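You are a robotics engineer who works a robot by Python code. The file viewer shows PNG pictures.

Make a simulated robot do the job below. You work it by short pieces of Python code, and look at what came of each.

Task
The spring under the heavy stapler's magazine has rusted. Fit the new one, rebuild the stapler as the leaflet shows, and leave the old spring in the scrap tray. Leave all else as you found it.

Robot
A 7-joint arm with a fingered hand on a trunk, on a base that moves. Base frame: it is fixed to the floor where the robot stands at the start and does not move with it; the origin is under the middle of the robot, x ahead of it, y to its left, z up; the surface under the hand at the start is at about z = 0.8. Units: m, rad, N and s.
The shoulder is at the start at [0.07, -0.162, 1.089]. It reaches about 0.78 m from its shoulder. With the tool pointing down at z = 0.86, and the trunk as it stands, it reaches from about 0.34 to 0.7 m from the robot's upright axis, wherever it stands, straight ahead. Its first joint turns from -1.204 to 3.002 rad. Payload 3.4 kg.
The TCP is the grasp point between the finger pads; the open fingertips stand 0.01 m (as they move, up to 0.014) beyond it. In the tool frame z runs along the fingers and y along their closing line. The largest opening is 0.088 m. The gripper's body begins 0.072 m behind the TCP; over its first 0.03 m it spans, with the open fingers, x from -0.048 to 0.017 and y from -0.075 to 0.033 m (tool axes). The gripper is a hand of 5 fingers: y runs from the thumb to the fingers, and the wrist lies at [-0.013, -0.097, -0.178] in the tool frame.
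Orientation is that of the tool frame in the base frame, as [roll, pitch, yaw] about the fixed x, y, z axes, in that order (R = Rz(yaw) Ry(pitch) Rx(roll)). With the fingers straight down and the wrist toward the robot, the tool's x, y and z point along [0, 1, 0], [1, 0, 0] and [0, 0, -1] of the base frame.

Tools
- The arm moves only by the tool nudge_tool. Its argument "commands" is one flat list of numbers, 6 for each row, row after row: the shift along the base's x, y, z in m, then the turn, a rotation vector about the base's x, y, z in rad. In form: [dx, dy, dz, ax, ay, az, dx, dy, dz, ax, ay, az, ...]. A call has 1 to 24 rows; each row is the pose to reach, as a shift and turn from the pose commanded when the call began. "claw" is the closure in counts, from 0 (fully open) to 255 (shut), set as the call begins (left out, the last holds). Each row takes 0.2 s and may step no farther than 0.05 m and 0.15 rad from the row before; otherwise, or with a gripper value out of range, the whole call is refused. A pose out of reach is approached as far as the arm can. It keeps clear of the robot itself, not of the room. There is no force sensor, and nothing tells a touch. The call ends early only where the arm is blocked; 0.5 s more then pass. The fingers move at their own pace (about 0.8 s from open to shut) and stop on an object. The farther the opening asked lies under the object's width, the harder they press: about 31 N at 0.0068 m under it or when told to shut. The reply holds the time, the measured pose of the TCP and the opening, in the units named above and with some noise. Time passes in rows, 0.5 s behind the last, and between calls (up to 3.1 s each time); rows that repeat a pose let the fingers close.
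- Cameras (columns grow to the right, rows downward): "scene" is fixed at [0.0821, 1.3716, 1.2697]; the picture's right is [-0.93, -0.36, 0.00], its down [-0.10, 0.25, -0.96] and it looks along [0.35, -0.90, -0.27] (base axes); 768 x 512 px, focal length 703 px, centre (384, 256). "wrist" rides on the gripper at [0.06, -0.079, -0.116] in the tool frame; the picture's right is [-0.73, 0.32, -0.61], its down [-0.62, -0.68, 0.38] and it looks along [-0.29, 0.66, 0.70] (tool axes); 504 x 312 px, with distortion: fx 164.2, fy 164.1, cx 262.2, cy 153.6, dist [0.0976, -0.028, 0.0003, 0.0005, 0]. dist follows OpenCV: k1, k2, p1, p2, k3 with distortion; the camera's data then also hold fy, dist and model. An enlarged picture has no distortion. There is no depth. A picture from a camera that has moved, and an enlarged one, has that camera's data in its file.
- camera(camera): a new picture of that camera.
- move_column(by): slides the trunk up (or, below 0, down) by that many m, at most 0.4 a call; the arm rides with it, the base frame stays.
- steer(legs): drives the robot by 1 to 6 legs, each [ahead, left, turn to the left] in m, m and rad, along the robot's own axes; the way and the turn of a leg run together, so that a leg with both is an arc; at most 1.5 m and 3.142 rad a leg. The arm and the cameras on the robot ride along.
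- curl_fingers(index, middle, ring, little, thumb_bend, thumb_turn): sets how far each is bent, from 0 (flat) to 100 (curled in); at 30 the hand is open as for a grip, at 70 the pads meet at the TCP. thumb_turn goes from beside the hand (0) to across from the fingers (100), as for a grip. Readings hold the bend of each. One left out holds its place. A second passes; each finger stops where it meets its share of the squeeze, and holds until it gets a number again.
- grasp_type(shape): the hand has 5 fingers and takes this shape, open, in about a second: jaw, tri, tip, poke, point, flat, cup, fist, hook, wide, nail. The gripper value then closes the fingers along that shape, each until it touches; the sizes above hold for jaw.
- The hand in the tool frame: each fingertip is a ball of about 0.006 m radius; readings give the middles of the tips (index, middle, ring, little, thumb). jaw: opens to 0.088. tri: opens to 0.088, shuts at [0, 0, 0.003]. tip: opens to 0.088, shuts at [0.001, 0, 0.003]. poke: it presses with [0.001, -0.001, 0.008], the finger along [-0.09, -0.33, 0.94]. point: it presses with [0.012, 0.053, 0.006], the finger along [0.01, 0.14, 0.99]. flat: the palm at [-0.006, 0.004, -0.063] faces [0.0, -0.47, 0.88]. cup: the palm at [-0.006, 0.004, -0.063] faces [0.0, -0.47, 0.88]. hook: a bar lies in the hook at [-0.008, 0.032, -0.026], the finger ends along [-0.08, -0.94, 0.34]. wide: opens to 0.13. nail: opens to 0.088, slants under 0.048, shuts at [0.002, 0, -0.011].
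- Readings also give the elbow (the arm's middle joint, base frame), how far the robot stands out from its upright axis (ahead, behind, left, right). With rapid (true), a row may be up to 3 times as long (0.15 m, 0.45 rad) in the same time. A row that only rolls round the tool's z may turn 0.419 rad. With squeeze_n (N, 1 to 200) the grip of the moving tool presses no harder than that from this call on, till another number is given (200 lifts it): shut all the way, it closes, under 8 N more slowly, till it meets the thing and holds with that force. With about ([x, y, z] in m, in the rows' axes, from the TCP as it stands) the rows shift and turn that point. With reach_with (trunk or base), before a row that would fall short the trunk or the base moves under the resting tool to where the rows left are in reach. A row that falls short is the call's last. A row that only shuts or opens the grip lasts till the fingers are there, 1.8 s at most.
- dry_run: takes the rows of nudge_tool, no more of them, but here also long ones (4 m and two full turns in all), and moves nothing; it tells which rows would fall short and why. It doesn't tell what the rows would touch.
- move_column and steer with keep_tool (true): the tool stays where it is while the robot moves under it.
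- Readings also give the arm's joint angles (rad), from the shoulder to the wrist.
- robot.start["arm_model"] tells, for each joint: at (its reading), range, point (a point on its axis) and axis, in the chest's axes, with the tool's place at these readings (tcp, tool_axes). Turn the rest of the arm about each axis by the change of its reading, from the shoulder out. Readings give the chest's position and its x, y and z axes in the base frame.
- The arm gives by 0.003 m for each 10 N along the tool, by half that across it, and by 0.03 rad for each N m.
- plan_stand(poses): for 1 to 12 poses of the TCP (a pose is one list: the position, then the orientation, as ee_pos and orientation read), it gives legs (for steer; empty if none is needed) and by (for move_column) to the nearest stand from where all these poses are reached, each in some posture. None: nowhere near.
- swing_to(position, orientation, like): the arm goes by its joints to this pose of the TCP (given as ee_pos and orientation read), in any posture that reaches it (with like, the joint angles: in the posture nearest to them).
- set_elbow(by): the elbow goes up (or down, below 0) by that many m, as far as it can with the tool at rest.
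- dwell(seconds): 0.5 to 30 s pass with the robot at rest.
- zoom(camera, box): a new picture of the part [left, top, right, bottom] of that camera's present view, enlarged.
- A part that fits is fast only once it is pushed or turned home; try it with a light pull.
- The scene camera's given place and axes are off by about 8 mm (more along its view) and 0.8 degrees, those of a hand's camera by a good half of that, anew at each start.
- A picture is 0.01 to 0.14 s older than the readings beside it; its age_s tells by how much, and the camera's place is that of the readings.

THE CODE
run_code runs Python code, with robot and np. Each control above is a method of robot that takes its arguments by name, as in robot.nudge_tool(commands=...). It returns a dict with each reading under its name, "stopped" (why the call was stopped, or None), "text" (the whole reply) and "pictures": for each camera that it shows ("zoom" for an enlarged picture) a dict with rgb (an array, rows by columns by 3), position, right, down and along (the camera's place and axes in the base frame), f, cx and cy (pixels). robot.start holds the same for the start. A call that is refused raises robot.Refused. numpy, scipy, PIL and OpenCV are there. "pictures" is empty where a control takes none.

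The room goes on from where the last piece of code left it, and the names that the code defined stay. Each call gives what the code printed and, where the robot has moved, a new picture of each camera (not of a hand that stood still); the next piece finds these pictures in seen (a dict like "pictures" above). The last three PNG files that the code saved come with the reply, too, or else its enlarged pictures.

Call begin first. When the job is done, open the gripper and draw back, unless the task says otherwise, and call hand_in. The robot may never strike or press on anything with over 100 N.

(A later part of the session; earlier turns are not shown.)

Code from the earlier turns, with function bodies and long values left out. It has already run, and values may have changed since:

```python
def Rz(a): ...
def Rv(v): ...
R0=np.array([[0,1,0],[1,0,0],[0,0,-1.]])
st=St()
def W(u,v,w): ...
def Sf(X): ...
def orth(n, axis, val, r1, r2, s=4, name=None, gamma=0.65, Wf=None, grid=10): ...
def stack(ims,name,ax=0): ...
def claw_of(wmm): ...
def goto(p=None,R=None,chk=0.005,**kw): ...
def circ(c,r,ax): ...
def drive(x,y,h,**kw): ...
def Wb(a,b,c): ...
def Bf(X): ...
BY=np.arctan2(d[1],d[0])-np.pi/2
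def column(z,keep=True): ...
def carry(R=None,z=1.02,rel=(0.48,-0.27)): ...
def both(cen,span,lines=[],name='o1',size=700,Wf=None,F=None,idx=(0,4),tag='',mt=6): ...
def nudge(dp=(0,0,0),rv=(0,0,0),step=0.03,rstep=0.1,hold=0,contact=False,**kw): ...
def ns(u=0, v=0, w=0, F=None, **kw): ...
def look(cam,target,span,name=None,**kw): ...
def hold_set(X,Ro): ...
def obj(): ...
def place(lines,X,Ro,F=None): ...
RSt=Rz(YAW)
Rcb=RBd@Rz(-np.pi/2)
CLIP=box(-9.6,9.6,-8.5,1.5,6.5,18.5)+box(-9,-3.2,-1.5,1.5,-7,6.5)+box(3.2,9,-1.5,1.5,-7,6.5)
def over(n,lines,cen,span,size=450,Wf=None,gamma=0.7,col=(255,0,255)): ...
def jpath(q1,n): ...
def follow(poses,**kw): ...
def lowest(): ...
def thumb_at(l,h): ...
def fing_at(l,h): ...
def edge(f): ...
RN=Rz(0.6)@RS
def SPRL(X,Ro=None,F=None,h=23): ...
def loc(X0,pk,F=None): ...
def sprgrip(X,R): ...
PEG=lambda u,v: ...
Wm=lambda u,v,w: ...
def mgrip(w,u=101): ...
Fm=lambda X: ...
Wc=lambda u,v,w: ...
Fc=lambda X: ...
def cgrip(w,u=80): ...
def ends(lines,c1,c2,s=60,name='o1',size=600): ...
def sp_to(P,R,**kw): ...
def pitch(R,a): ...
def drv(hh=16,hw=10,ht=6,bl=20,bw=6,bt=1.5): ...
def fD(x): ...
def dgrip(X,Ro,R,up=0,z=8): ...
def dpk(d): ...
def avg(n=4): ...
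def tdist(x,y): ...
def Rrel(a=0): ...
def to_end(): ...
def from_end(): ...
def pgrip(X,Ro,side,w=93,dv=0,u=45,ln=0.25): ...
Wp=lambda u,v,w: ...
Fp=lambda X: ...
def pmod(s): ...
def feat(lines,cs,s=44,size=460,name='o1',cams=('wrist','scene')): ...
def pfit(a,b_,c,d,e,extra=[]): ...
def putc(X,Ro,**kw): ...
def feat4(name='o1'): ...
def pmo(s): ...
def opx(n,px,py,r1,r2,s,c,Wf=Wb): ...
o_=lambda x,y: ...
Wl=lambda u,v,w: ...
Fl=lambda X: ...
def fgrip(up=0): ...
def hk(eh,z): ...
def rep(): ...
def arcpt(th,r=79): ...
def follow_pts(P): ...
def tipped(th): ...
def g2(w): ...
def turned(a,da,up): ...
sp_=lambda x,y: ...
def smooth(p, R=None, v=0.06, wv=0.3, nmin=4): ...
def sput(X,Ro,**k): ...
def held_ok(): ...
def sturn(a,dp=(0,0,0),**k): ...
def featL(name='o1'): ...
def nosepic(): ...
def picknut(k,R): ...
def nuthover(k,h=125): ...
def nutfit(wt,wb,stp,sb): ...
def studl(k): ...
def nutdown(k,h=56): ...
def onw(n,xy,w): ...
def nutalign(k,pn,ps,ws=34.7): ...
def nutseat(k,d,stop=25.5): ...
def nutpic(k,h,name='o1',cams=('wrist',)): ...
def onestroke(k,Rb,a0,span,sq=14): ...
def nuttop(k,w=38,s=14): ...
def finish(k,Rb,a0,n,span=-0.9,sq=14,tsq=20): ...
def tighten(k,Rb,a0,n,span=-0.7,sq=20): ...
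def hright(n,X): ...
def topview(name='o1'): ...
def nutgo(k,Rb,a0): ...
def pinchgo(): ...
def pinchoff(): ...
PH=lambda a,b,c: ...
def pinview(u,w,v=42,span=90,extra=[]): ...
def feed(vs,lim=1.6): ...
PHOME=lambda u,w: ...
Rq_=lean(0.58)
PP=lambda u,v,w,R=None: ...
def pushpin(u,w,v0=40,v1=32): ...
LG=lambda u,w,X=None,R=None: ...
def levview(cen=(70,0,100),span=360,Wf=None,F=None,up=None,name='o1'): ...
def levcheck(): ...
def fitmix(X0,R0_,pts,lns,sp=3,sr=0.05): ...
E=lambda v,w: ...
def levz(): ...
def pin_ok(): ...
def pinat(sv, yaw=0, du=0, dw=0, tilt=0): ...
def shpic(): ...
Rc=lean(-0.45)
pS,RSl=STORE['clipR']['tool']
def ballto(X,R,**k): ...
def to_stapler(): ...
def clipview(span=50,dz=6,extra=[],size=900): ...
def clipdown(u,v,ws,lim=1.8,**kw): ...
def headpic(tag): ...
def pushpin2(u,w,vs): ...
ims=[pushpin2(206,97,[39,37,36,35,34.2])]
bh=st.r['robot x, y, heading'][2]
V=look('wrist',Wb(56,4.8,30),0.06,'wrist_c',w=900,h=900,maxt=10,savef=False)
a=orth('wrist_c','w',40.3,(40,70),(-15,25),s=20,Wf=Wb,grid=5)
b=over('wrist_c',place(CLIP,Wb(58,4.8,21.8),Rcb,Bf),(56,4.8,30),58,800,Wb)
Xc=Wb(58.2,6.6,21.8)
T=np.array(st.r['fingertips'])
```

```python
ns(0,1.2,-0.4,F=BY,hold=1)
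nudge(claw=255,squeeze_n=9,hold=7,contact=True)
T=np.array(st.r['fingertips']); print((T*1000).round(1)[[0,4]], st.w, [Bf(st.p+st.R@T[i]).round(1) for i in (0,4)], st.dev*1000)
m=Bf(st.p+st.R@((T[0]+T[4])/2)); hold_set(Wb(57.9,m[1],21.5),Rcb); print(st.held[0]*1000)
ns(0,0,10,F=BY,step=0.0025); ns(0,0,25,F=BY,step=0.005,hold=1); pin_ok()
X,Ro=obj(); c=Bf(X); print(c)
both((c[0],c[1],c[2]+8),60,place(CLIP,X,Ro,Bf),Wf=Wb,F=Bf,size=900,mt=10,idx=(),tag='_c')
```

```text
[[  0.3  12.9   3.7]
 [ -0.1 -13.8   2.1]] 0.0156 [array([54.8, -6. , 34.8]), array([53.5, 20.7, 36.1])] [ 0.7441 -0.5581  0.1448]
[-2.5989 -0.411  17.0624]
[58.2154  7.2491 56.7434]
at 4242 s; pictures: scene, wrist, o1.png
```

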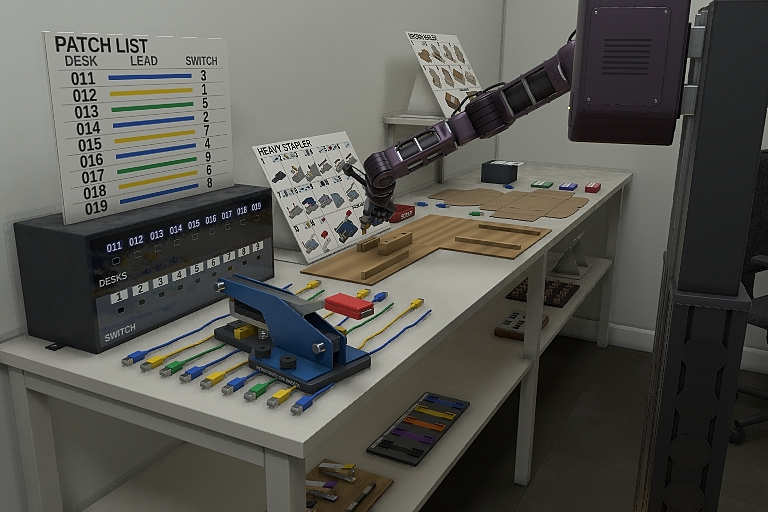

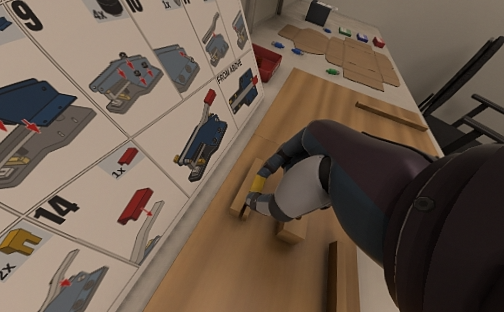

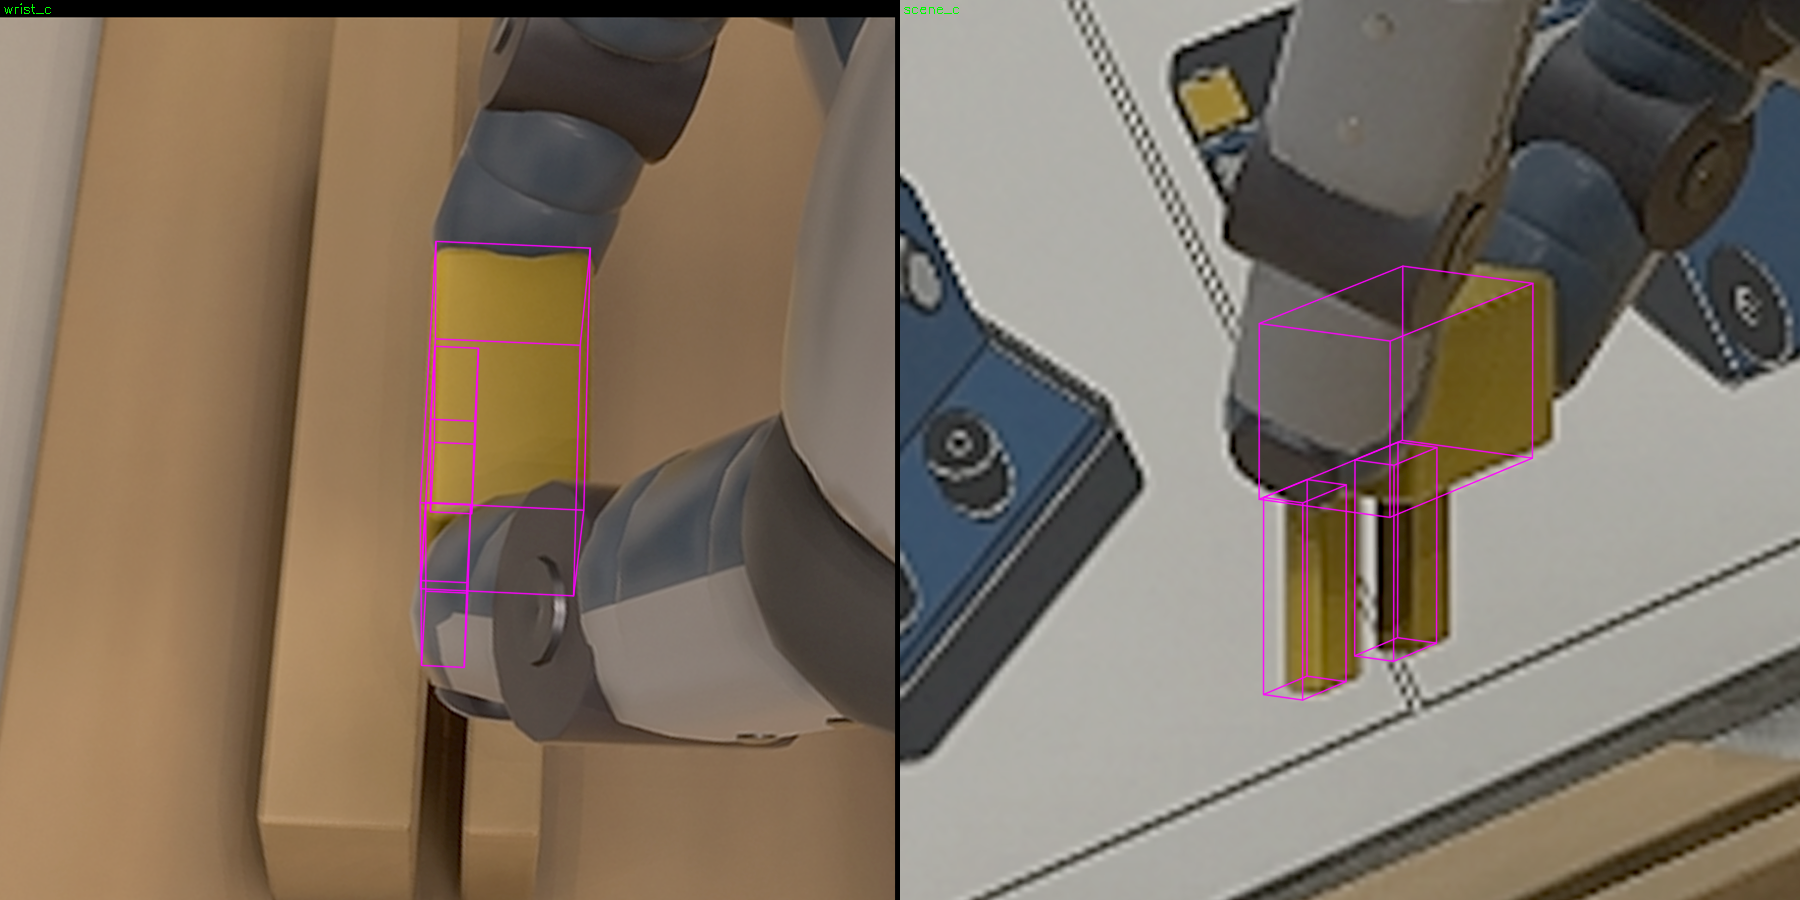

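```python
to_stapler()
sput(W(170,-30,160),RSt,v=0.08); sput(W(204.5,-32,125),RSt,v=0.05); pin_ok(); print(st.q)
FP=PHOME(204.5,97)+circ((204.5,-17,97),4.2,'v')+circ((204.5,-20.5,97),4,'v')
clipview(70,-8,FP)
V=look('wrist',W(204,-15,97),0.06,'wrist_f',w=1200,h=1200,maxt=10,savef=False); print('cam',Sf(V['position']).round(1))
stack([headpic(0),orth('wrist_f','w',97,(190,220),(-33,-3),s=20,grid=5)],'o2',1)
```

```text
[ 1.389  1.276 -1.847  1.501  2.058 -0.421 -0.007]
[0.0858, 0.6936, -0.147] [ 30.3345 -92.7933 229.9188]
[0.1573, 0.7517, -0.13] [ 79.0898  -8.2223 229.8514]
[ 1.581  1.344 -1.997  1.883  1.375 -0.407  0.761]
[ 1.253  0.969 -1.817  1.155  1.892 -0.281  0.325]
clip [203.52 -31.94 124.81] [0.01 0.1  0.04] dev [-1.8  0.1 -0.4] tips [[0.8, 13.0, 3.1], [0.1, -14.7, 1.9]]
cam [121.7 -34.5 277.2]
at 4263 s; pictures: scene, wrist, o1.png, o2.png
```

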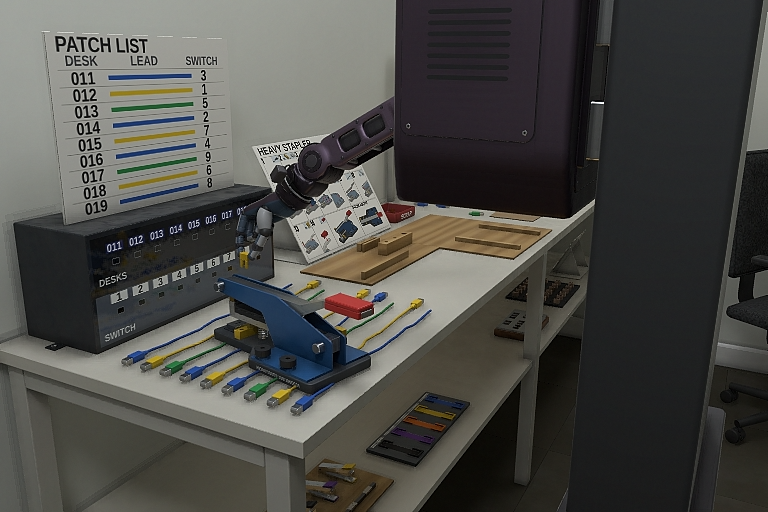

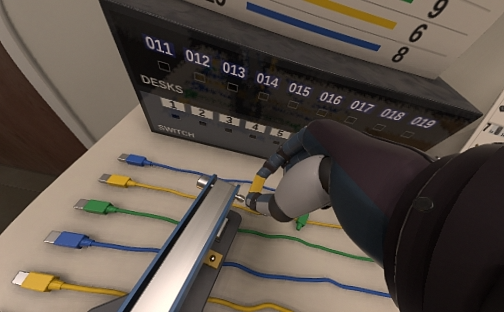

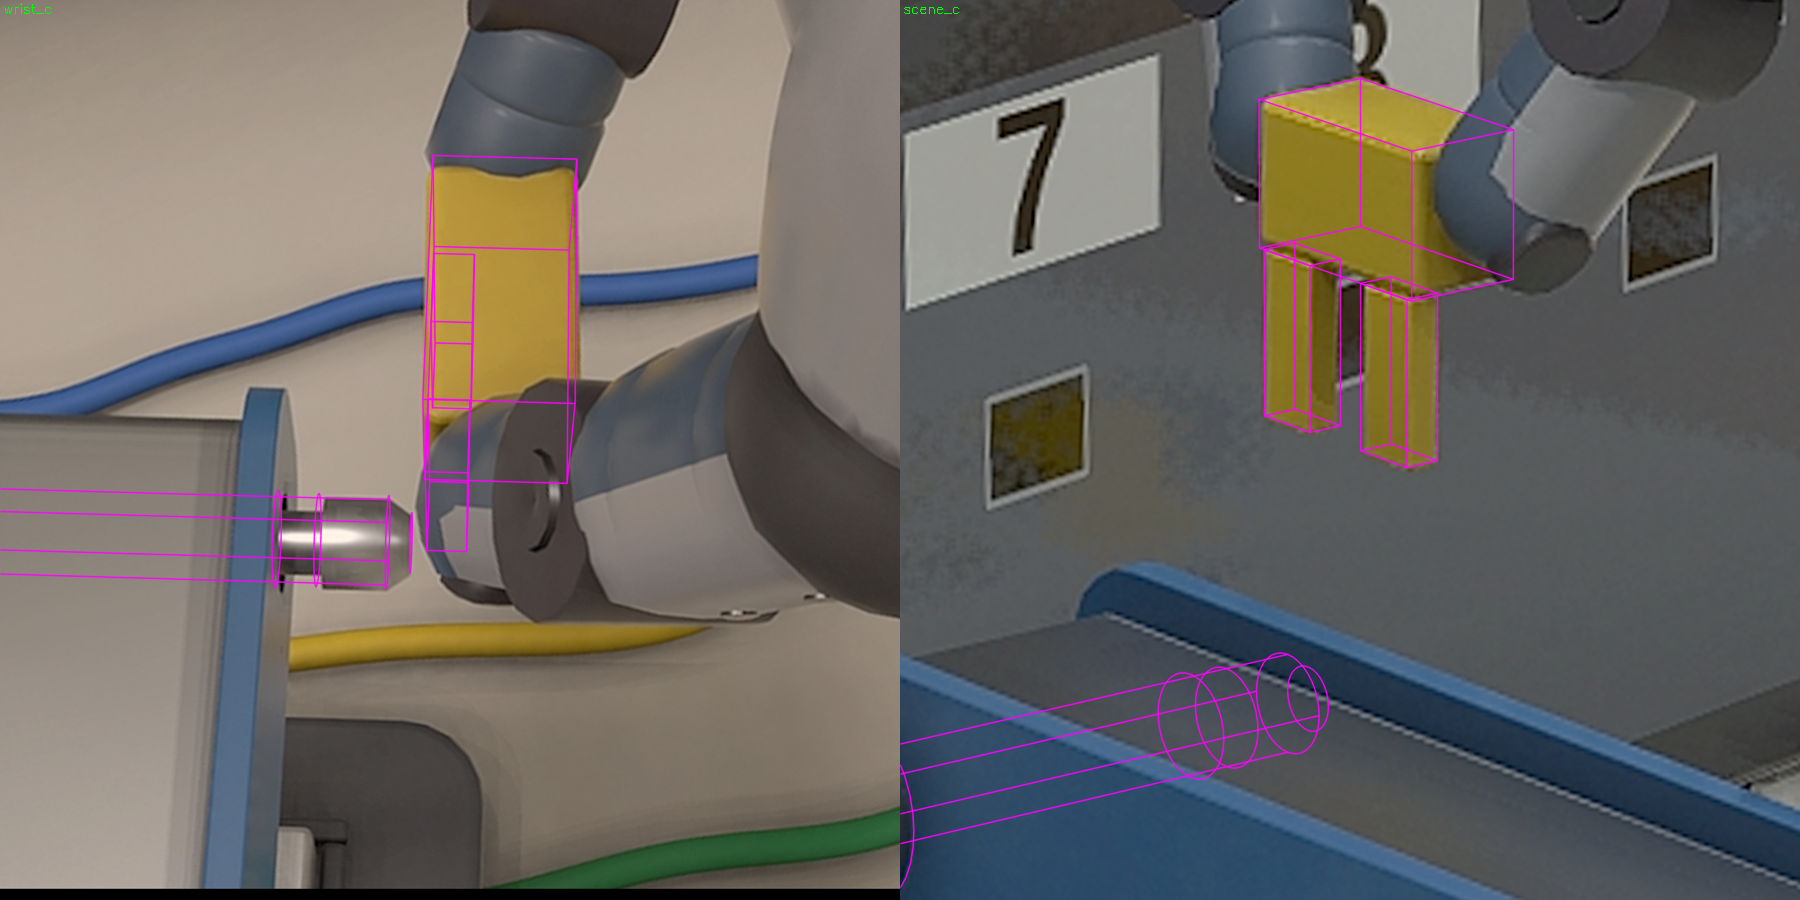

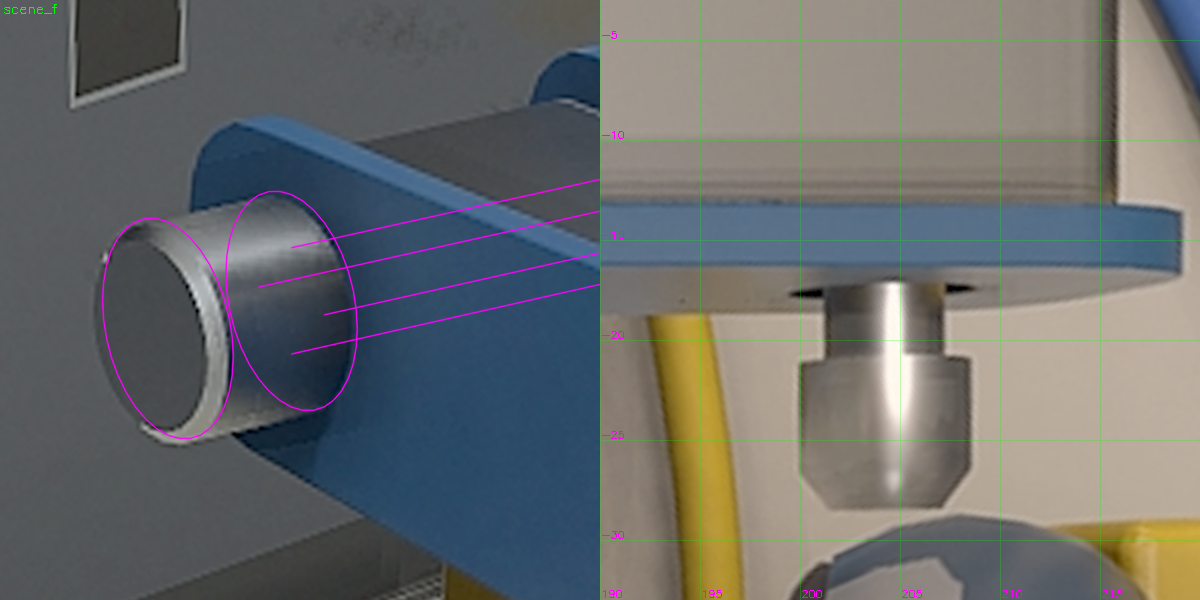

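```python
X,Ro=obj(); hold_set(X+Ro@np.array([-0.0007,0,-0.0003]),Rz(np.radians(1.0))@Ro)
sput(W(204.2,-24,115),RSt,v=0.02); putc(W(204.2,-20.6,111.5),RSt,step=0.001,hold=2); pin_ok()
FP=PHOME(204.2,97)+circ((204.2,-17.55,97),4.2,'v')+circ((204.2,-21.05,97),4,'v')
clipview(44,3,FP)
```

```text
clip [204.2 -20.6 111.5] [ 0. -0. -0.] dev [1.2 0.2 0.8] tips [[0.2, 13.0, 2.7], [1.1, -14.4, 1.7]]
at 4266 s; pictures: scene, wrist, o1.png
```

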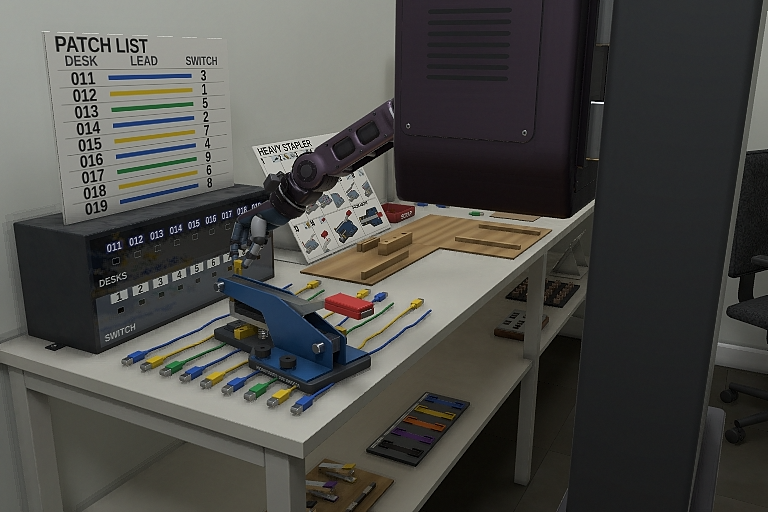

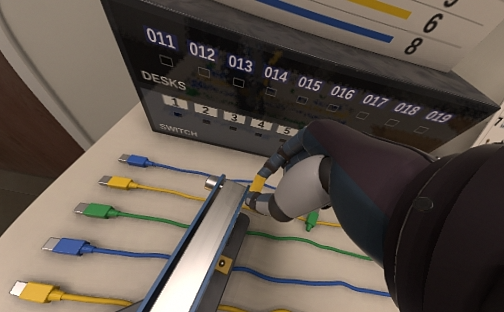

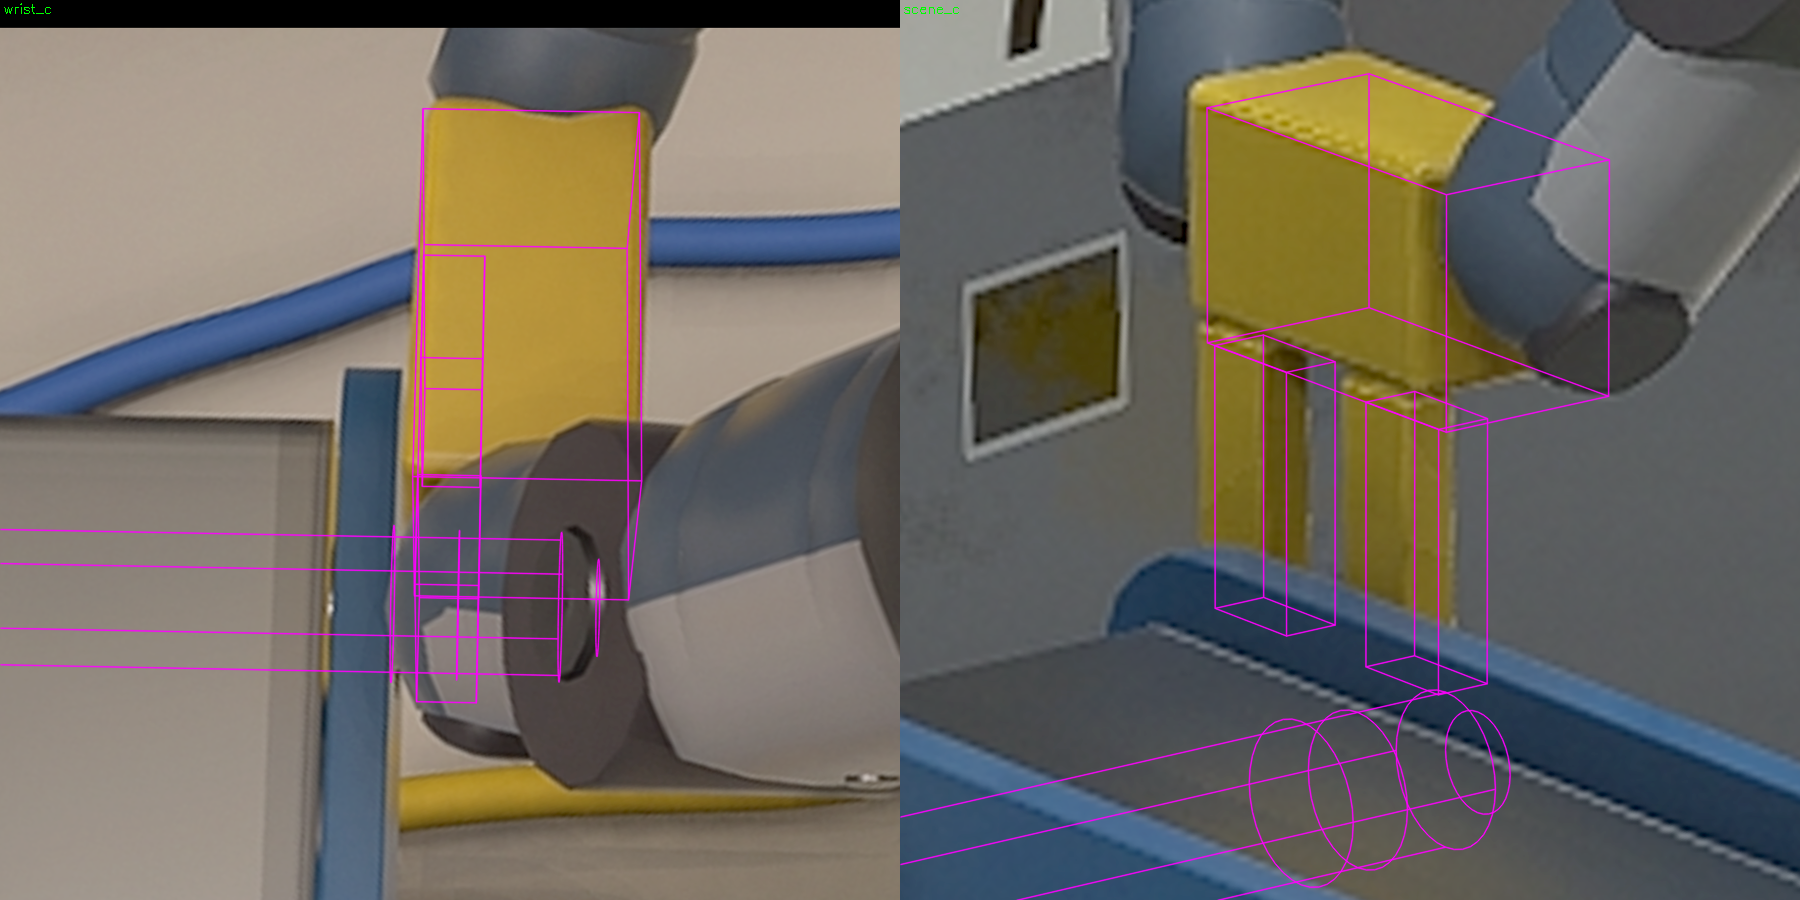

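```python
def clipmeas():
    X,Ro=obj(); c=Sf(X)
    V=look('wrist',W(208,-19,c[2]+5),0.05,'wrist_m',w=1200,h=1200,maxt=12,savef=False); print('cam',Sf(V['position']).round(1),'clip',c.round(2))
    a=orth('wrist_m','w',97,(185,235),(-24,-10),s=30,grid=2)
    b=orth('wrist_m','w',c[2]+18.5,(180,230),(-30,-14),s=30,grid=2)
    stack([a,b],'o1',0)
clipmeas()
```

```text
cam [126.  -22.1 265.8] clip [204.2 -20.6 111.5]
at 4266 s; pictures: o1.png
```

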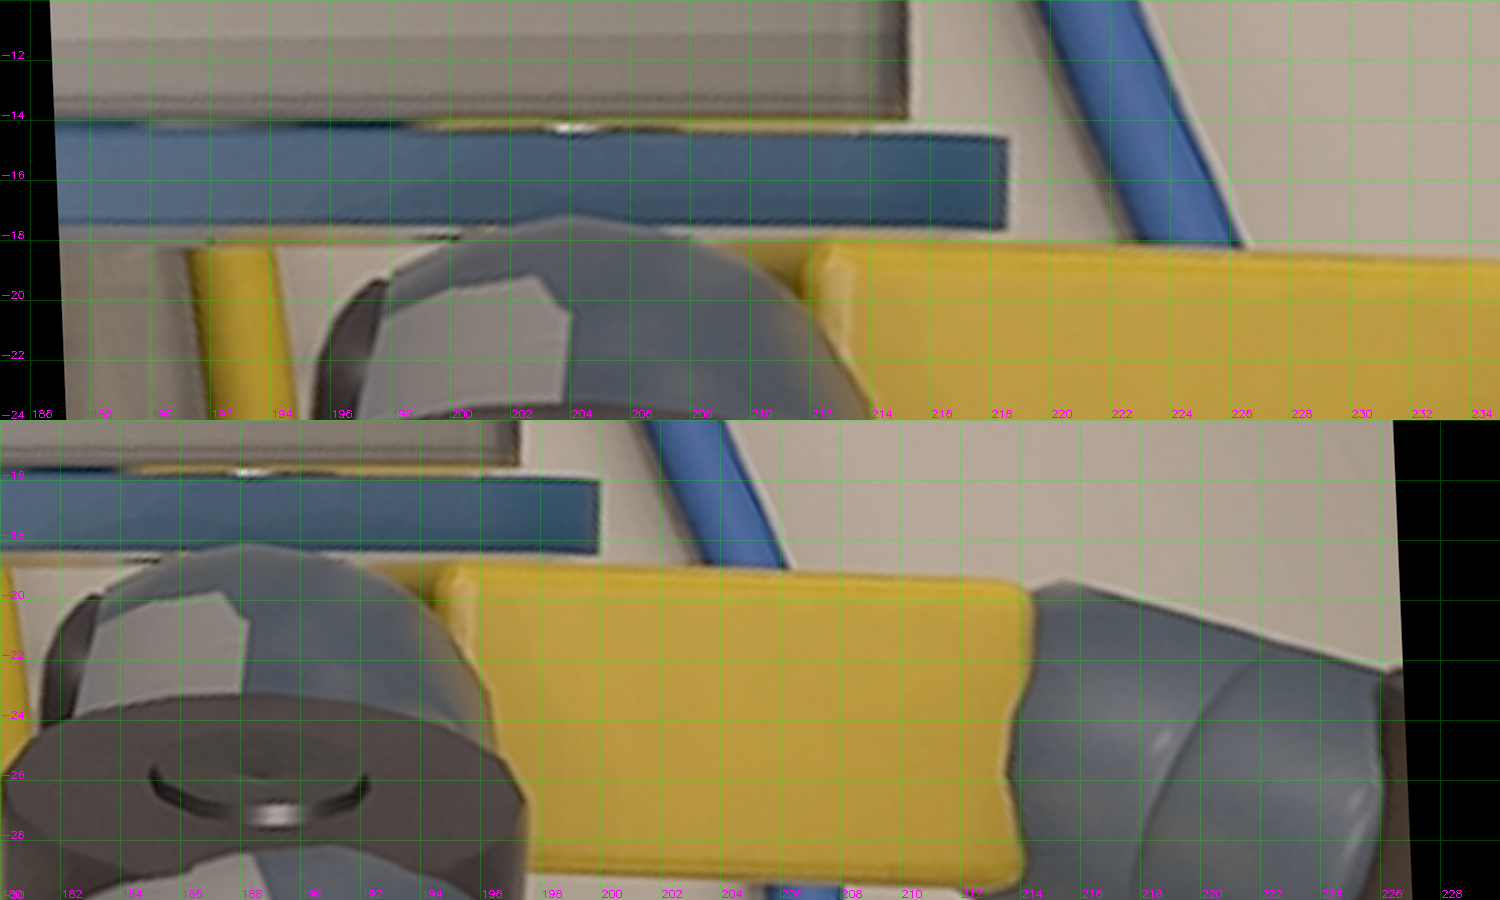

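```python
hold_set(W(205.2,-20.15,112.2),Rz(np.radians(-1.5))@RSt)
putc(W(204.2,-19.4,109.5),RSt,step=0.001,hold=2); pin_ok()
print(st.dev@RSt*1000,(np.array(st.r['fingertips'])[[0,4]]*1000).round(1).tolist())
clipmeas()
X,Ro=obj(); look('scene',W(204,-19,113),0.045,'scene_k',w=800,h=800,savef=False); stack([over('scene_k',place(CLIP,X,Ro)+FP,(204,-19,113),43,800,W)],'o2',1)
```

```text
[ 1.3823 -0.5812  1.2321] [[0.2, 13.0, 2.7], [1.1, -14.4, 1.7]]
cam [125.7 -24.7 263.5] clip [204.2 -19.4 109.5]
at 4267 s; pictures: scene, wrist, o1.png, o2.png
```

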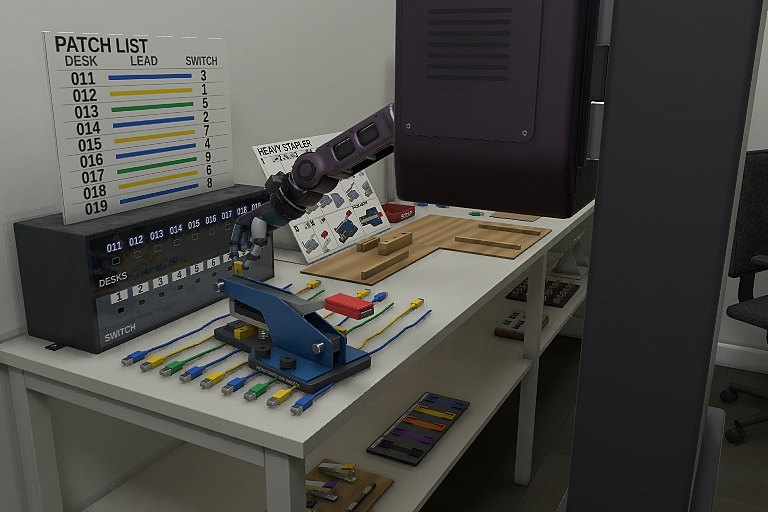

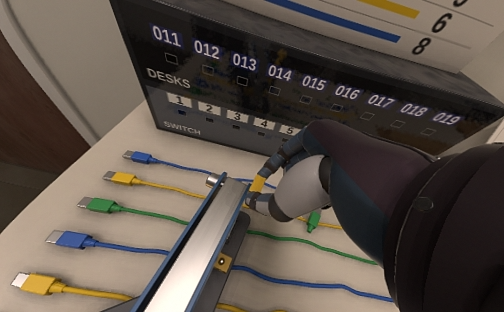

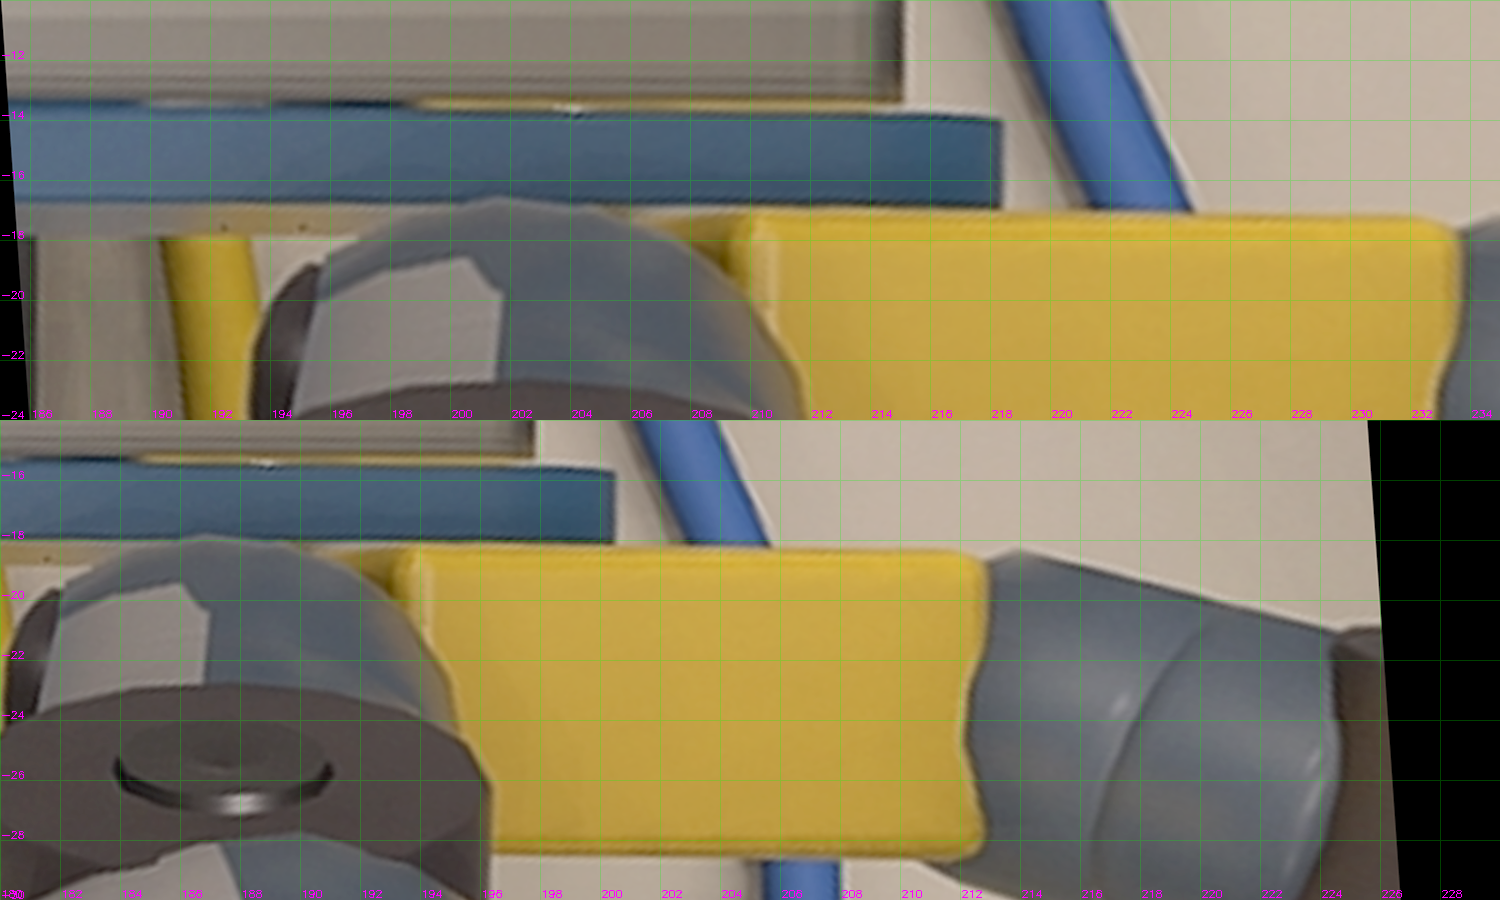

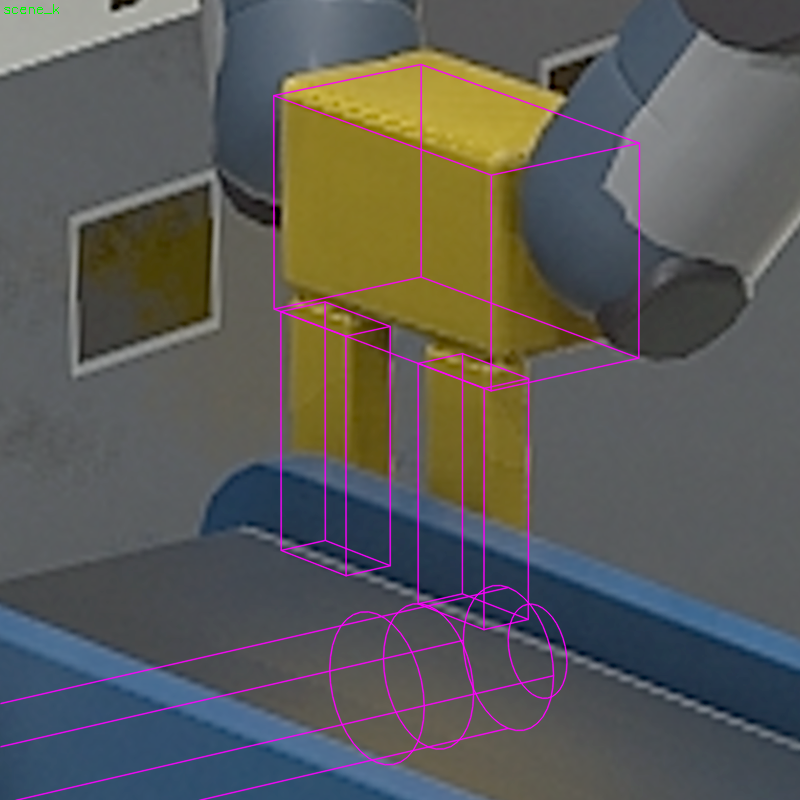

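```python
hold_set(W(204.1,-20.05,110.1),RSt)
putc(W(204.2,-19.2,109),RSt,step=0.001,hold=2); pin_ok()
print(st.dev@RSt*1000,(np.array(st.r['fingertips'])[[0,4]]*1000).round(1).tolist())
clipmeas()
X,Ro=obj(); look('scene',W(204,-19,113),0.045,'scene_k',w=800,h=800,savef=False); stack([over('scene_k',place(CLIP,X,Ro)+FP,(204,-19,113),43,800,W)],'o2',1)
```

```text
[ 0.5288 -0.4287  1.0655] [[0.2, 13.0, 2.7], [-0.2, -14.0, 2.3]]
cam [124.5 -23.6 262. ] clip [204.2 -19.2 109. ]
at 4268 s; pictures: scene, wrist, o1.png, o2.png
```

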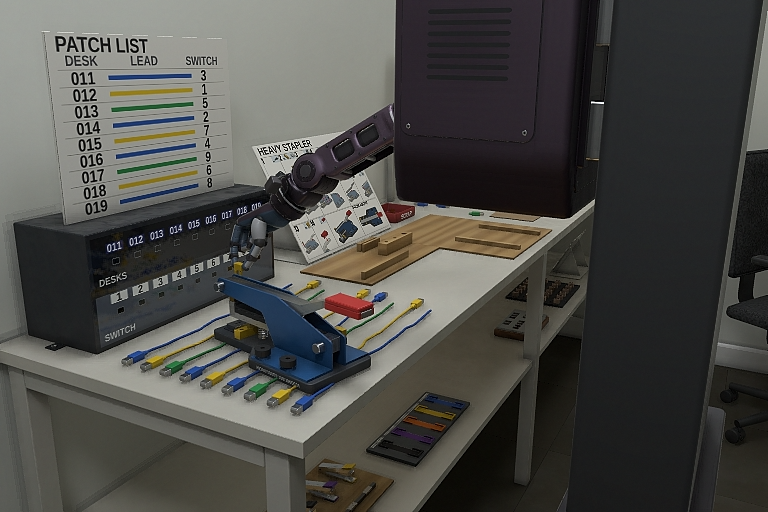

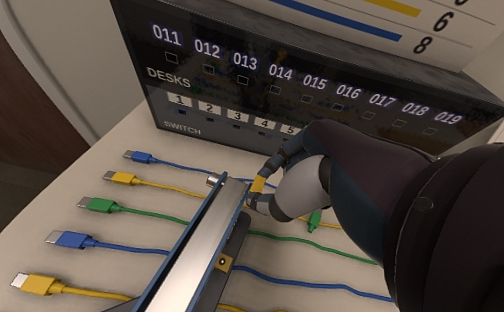

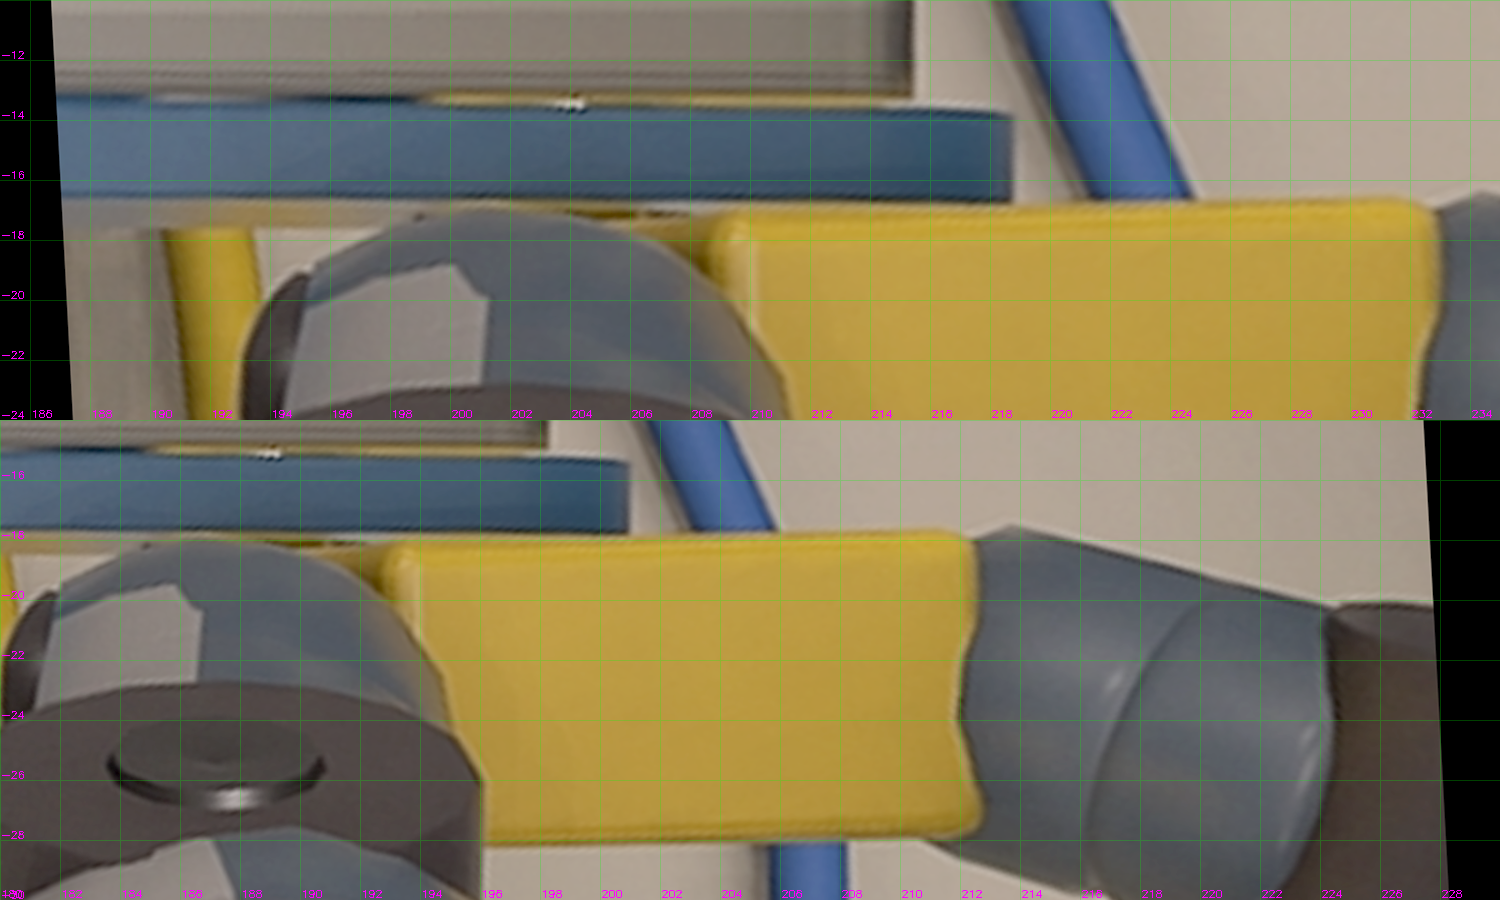

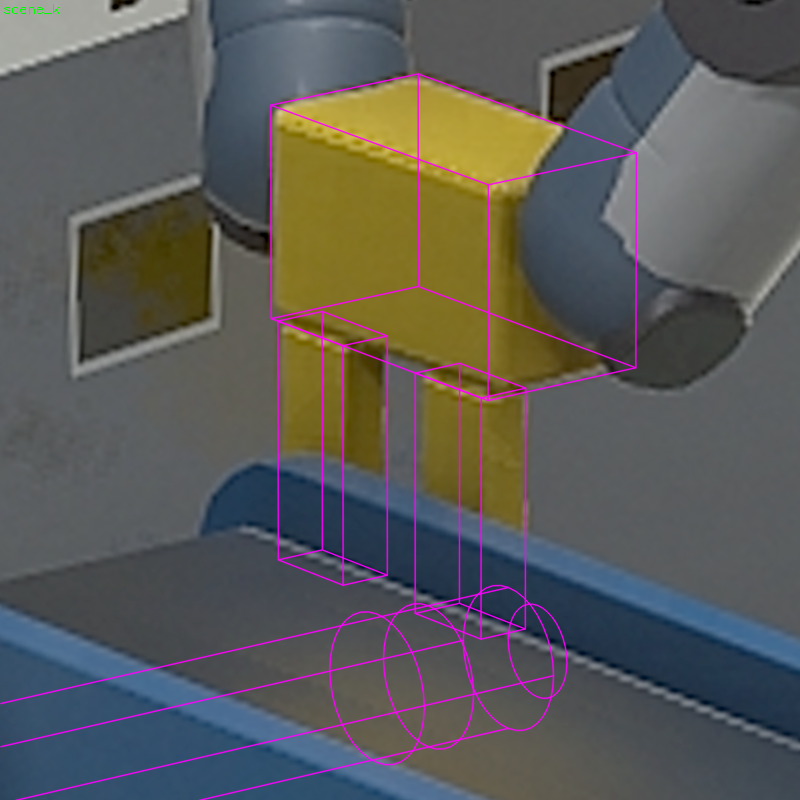

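```python
hold_set(W(204.1,-19.8,108.8),Rz(np.radians(0.9))@RSt)
putc(W(204.2,-19.2,108),RSt,step=0.001,hold=2,squeeze_n=7); pin_ok()
print(st.dev@RSt*1000,(np.array(st.r['fingertips'])[[0,4]]*1000).round(1).tolist())
clipmeas()
def spic(n='o2',wc=110,sz=800):
    X,Ro=obj(); look('scene',W(204,-19,wc),0.045,'scene_k',w=sz,h=sz,savef=False); im=over('scene_k',place(CLIP,X,Ro)+FP,(204,-19,wc),43,sz,W)
    if n: stack([im],n,1)
    return im
spic(wc=113);
```

```text
[1.3322 0.284  0.2223] [[1.5, 13.3, 2.8], [-0.2, -14.0, 2.3]]
cam [123.7 -20.2 259.8] clip [204.2 -19.2 108. ]
at 4269 s; pictures: scene, wrist, o1.png, o2.png
```

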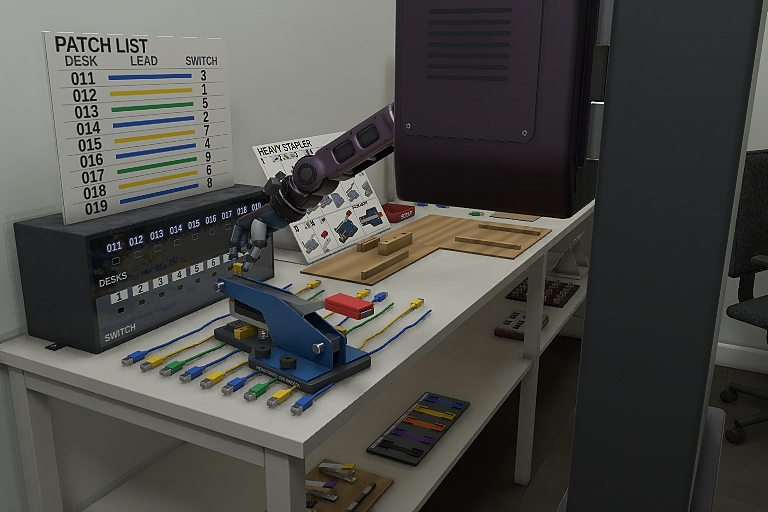

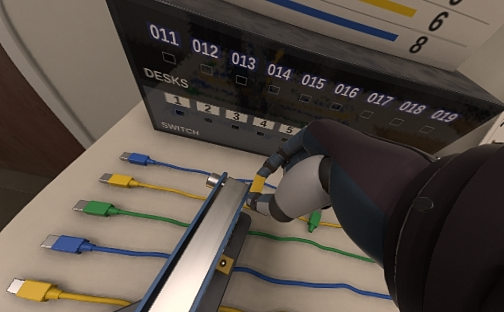

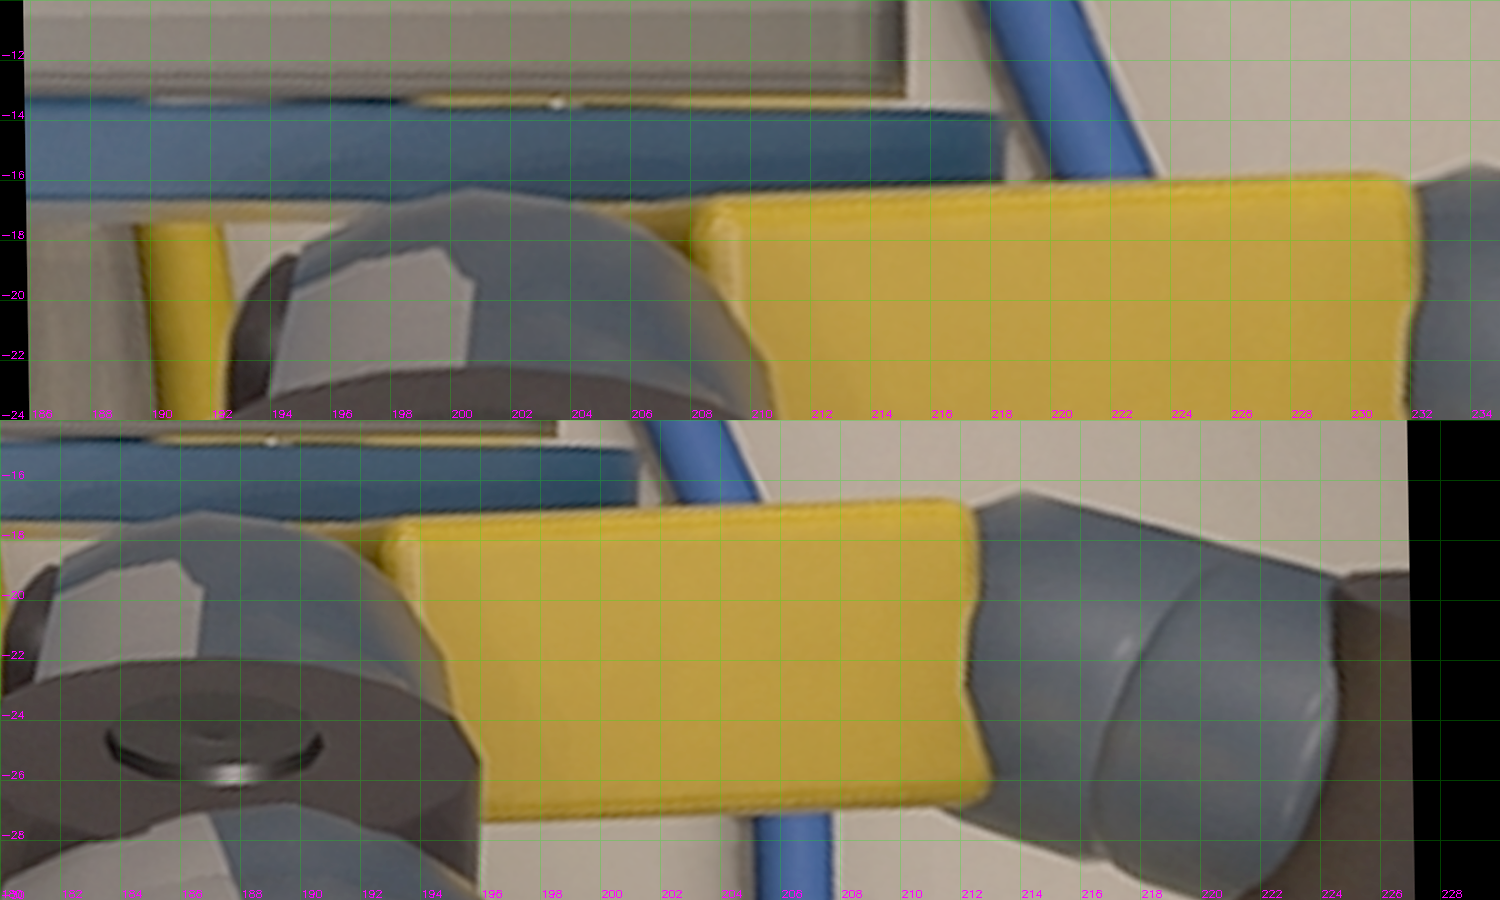

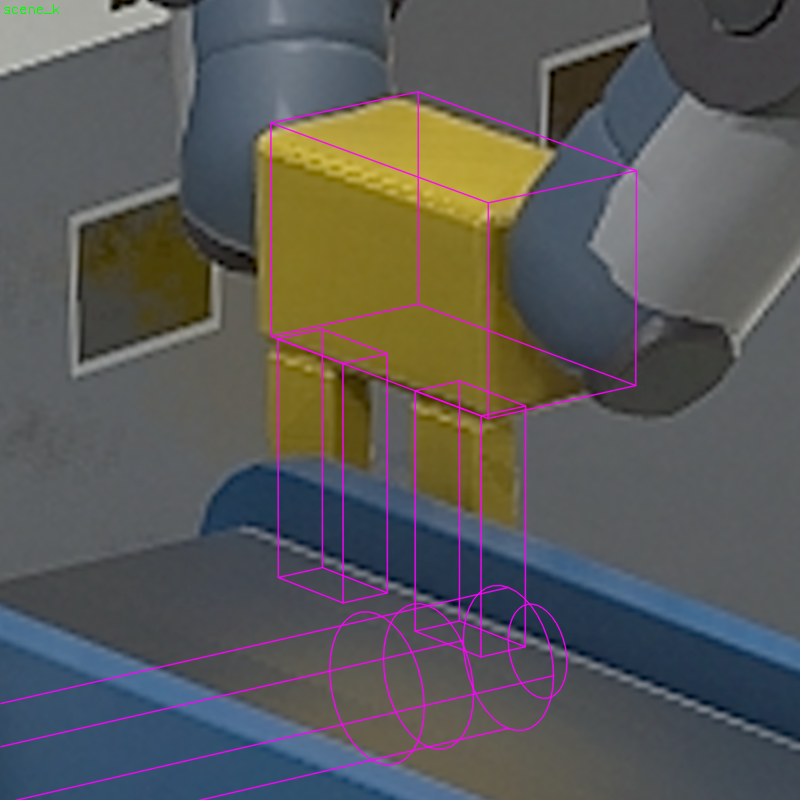

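```python
hold_set(W(204.2,-19.1,107.4),Rz(np.radians(1.5))@RSt)
ims=[]
for w in [106.2,104.8,103.4]:
    clipdown(204.2,-19.2,[w],lim=3); ims.append(spic(None,112,600))
stack(ims,'o2',1); clipmeas()
```

```text
106.2 [1.6 0.  0.8] [[1.1, 14.4, 2.8], [-0.2, -14.0, 2.3]]
104.8 [ 0.4 -0.1 -0.6] [[1.1, 14.4, 2.8], [-0.2, -14.0, 2.3]]
103.4 [1.2 1.  0.6] [[1.1, 14.4, 2.8], [-0.2, -14.0, 2.3]]
cam [124.2 -18.4 256.5] clip [204.2 -19.2 103.4]
at 4271 s; pictures: scene, wrist, o2.png, o1.png
```

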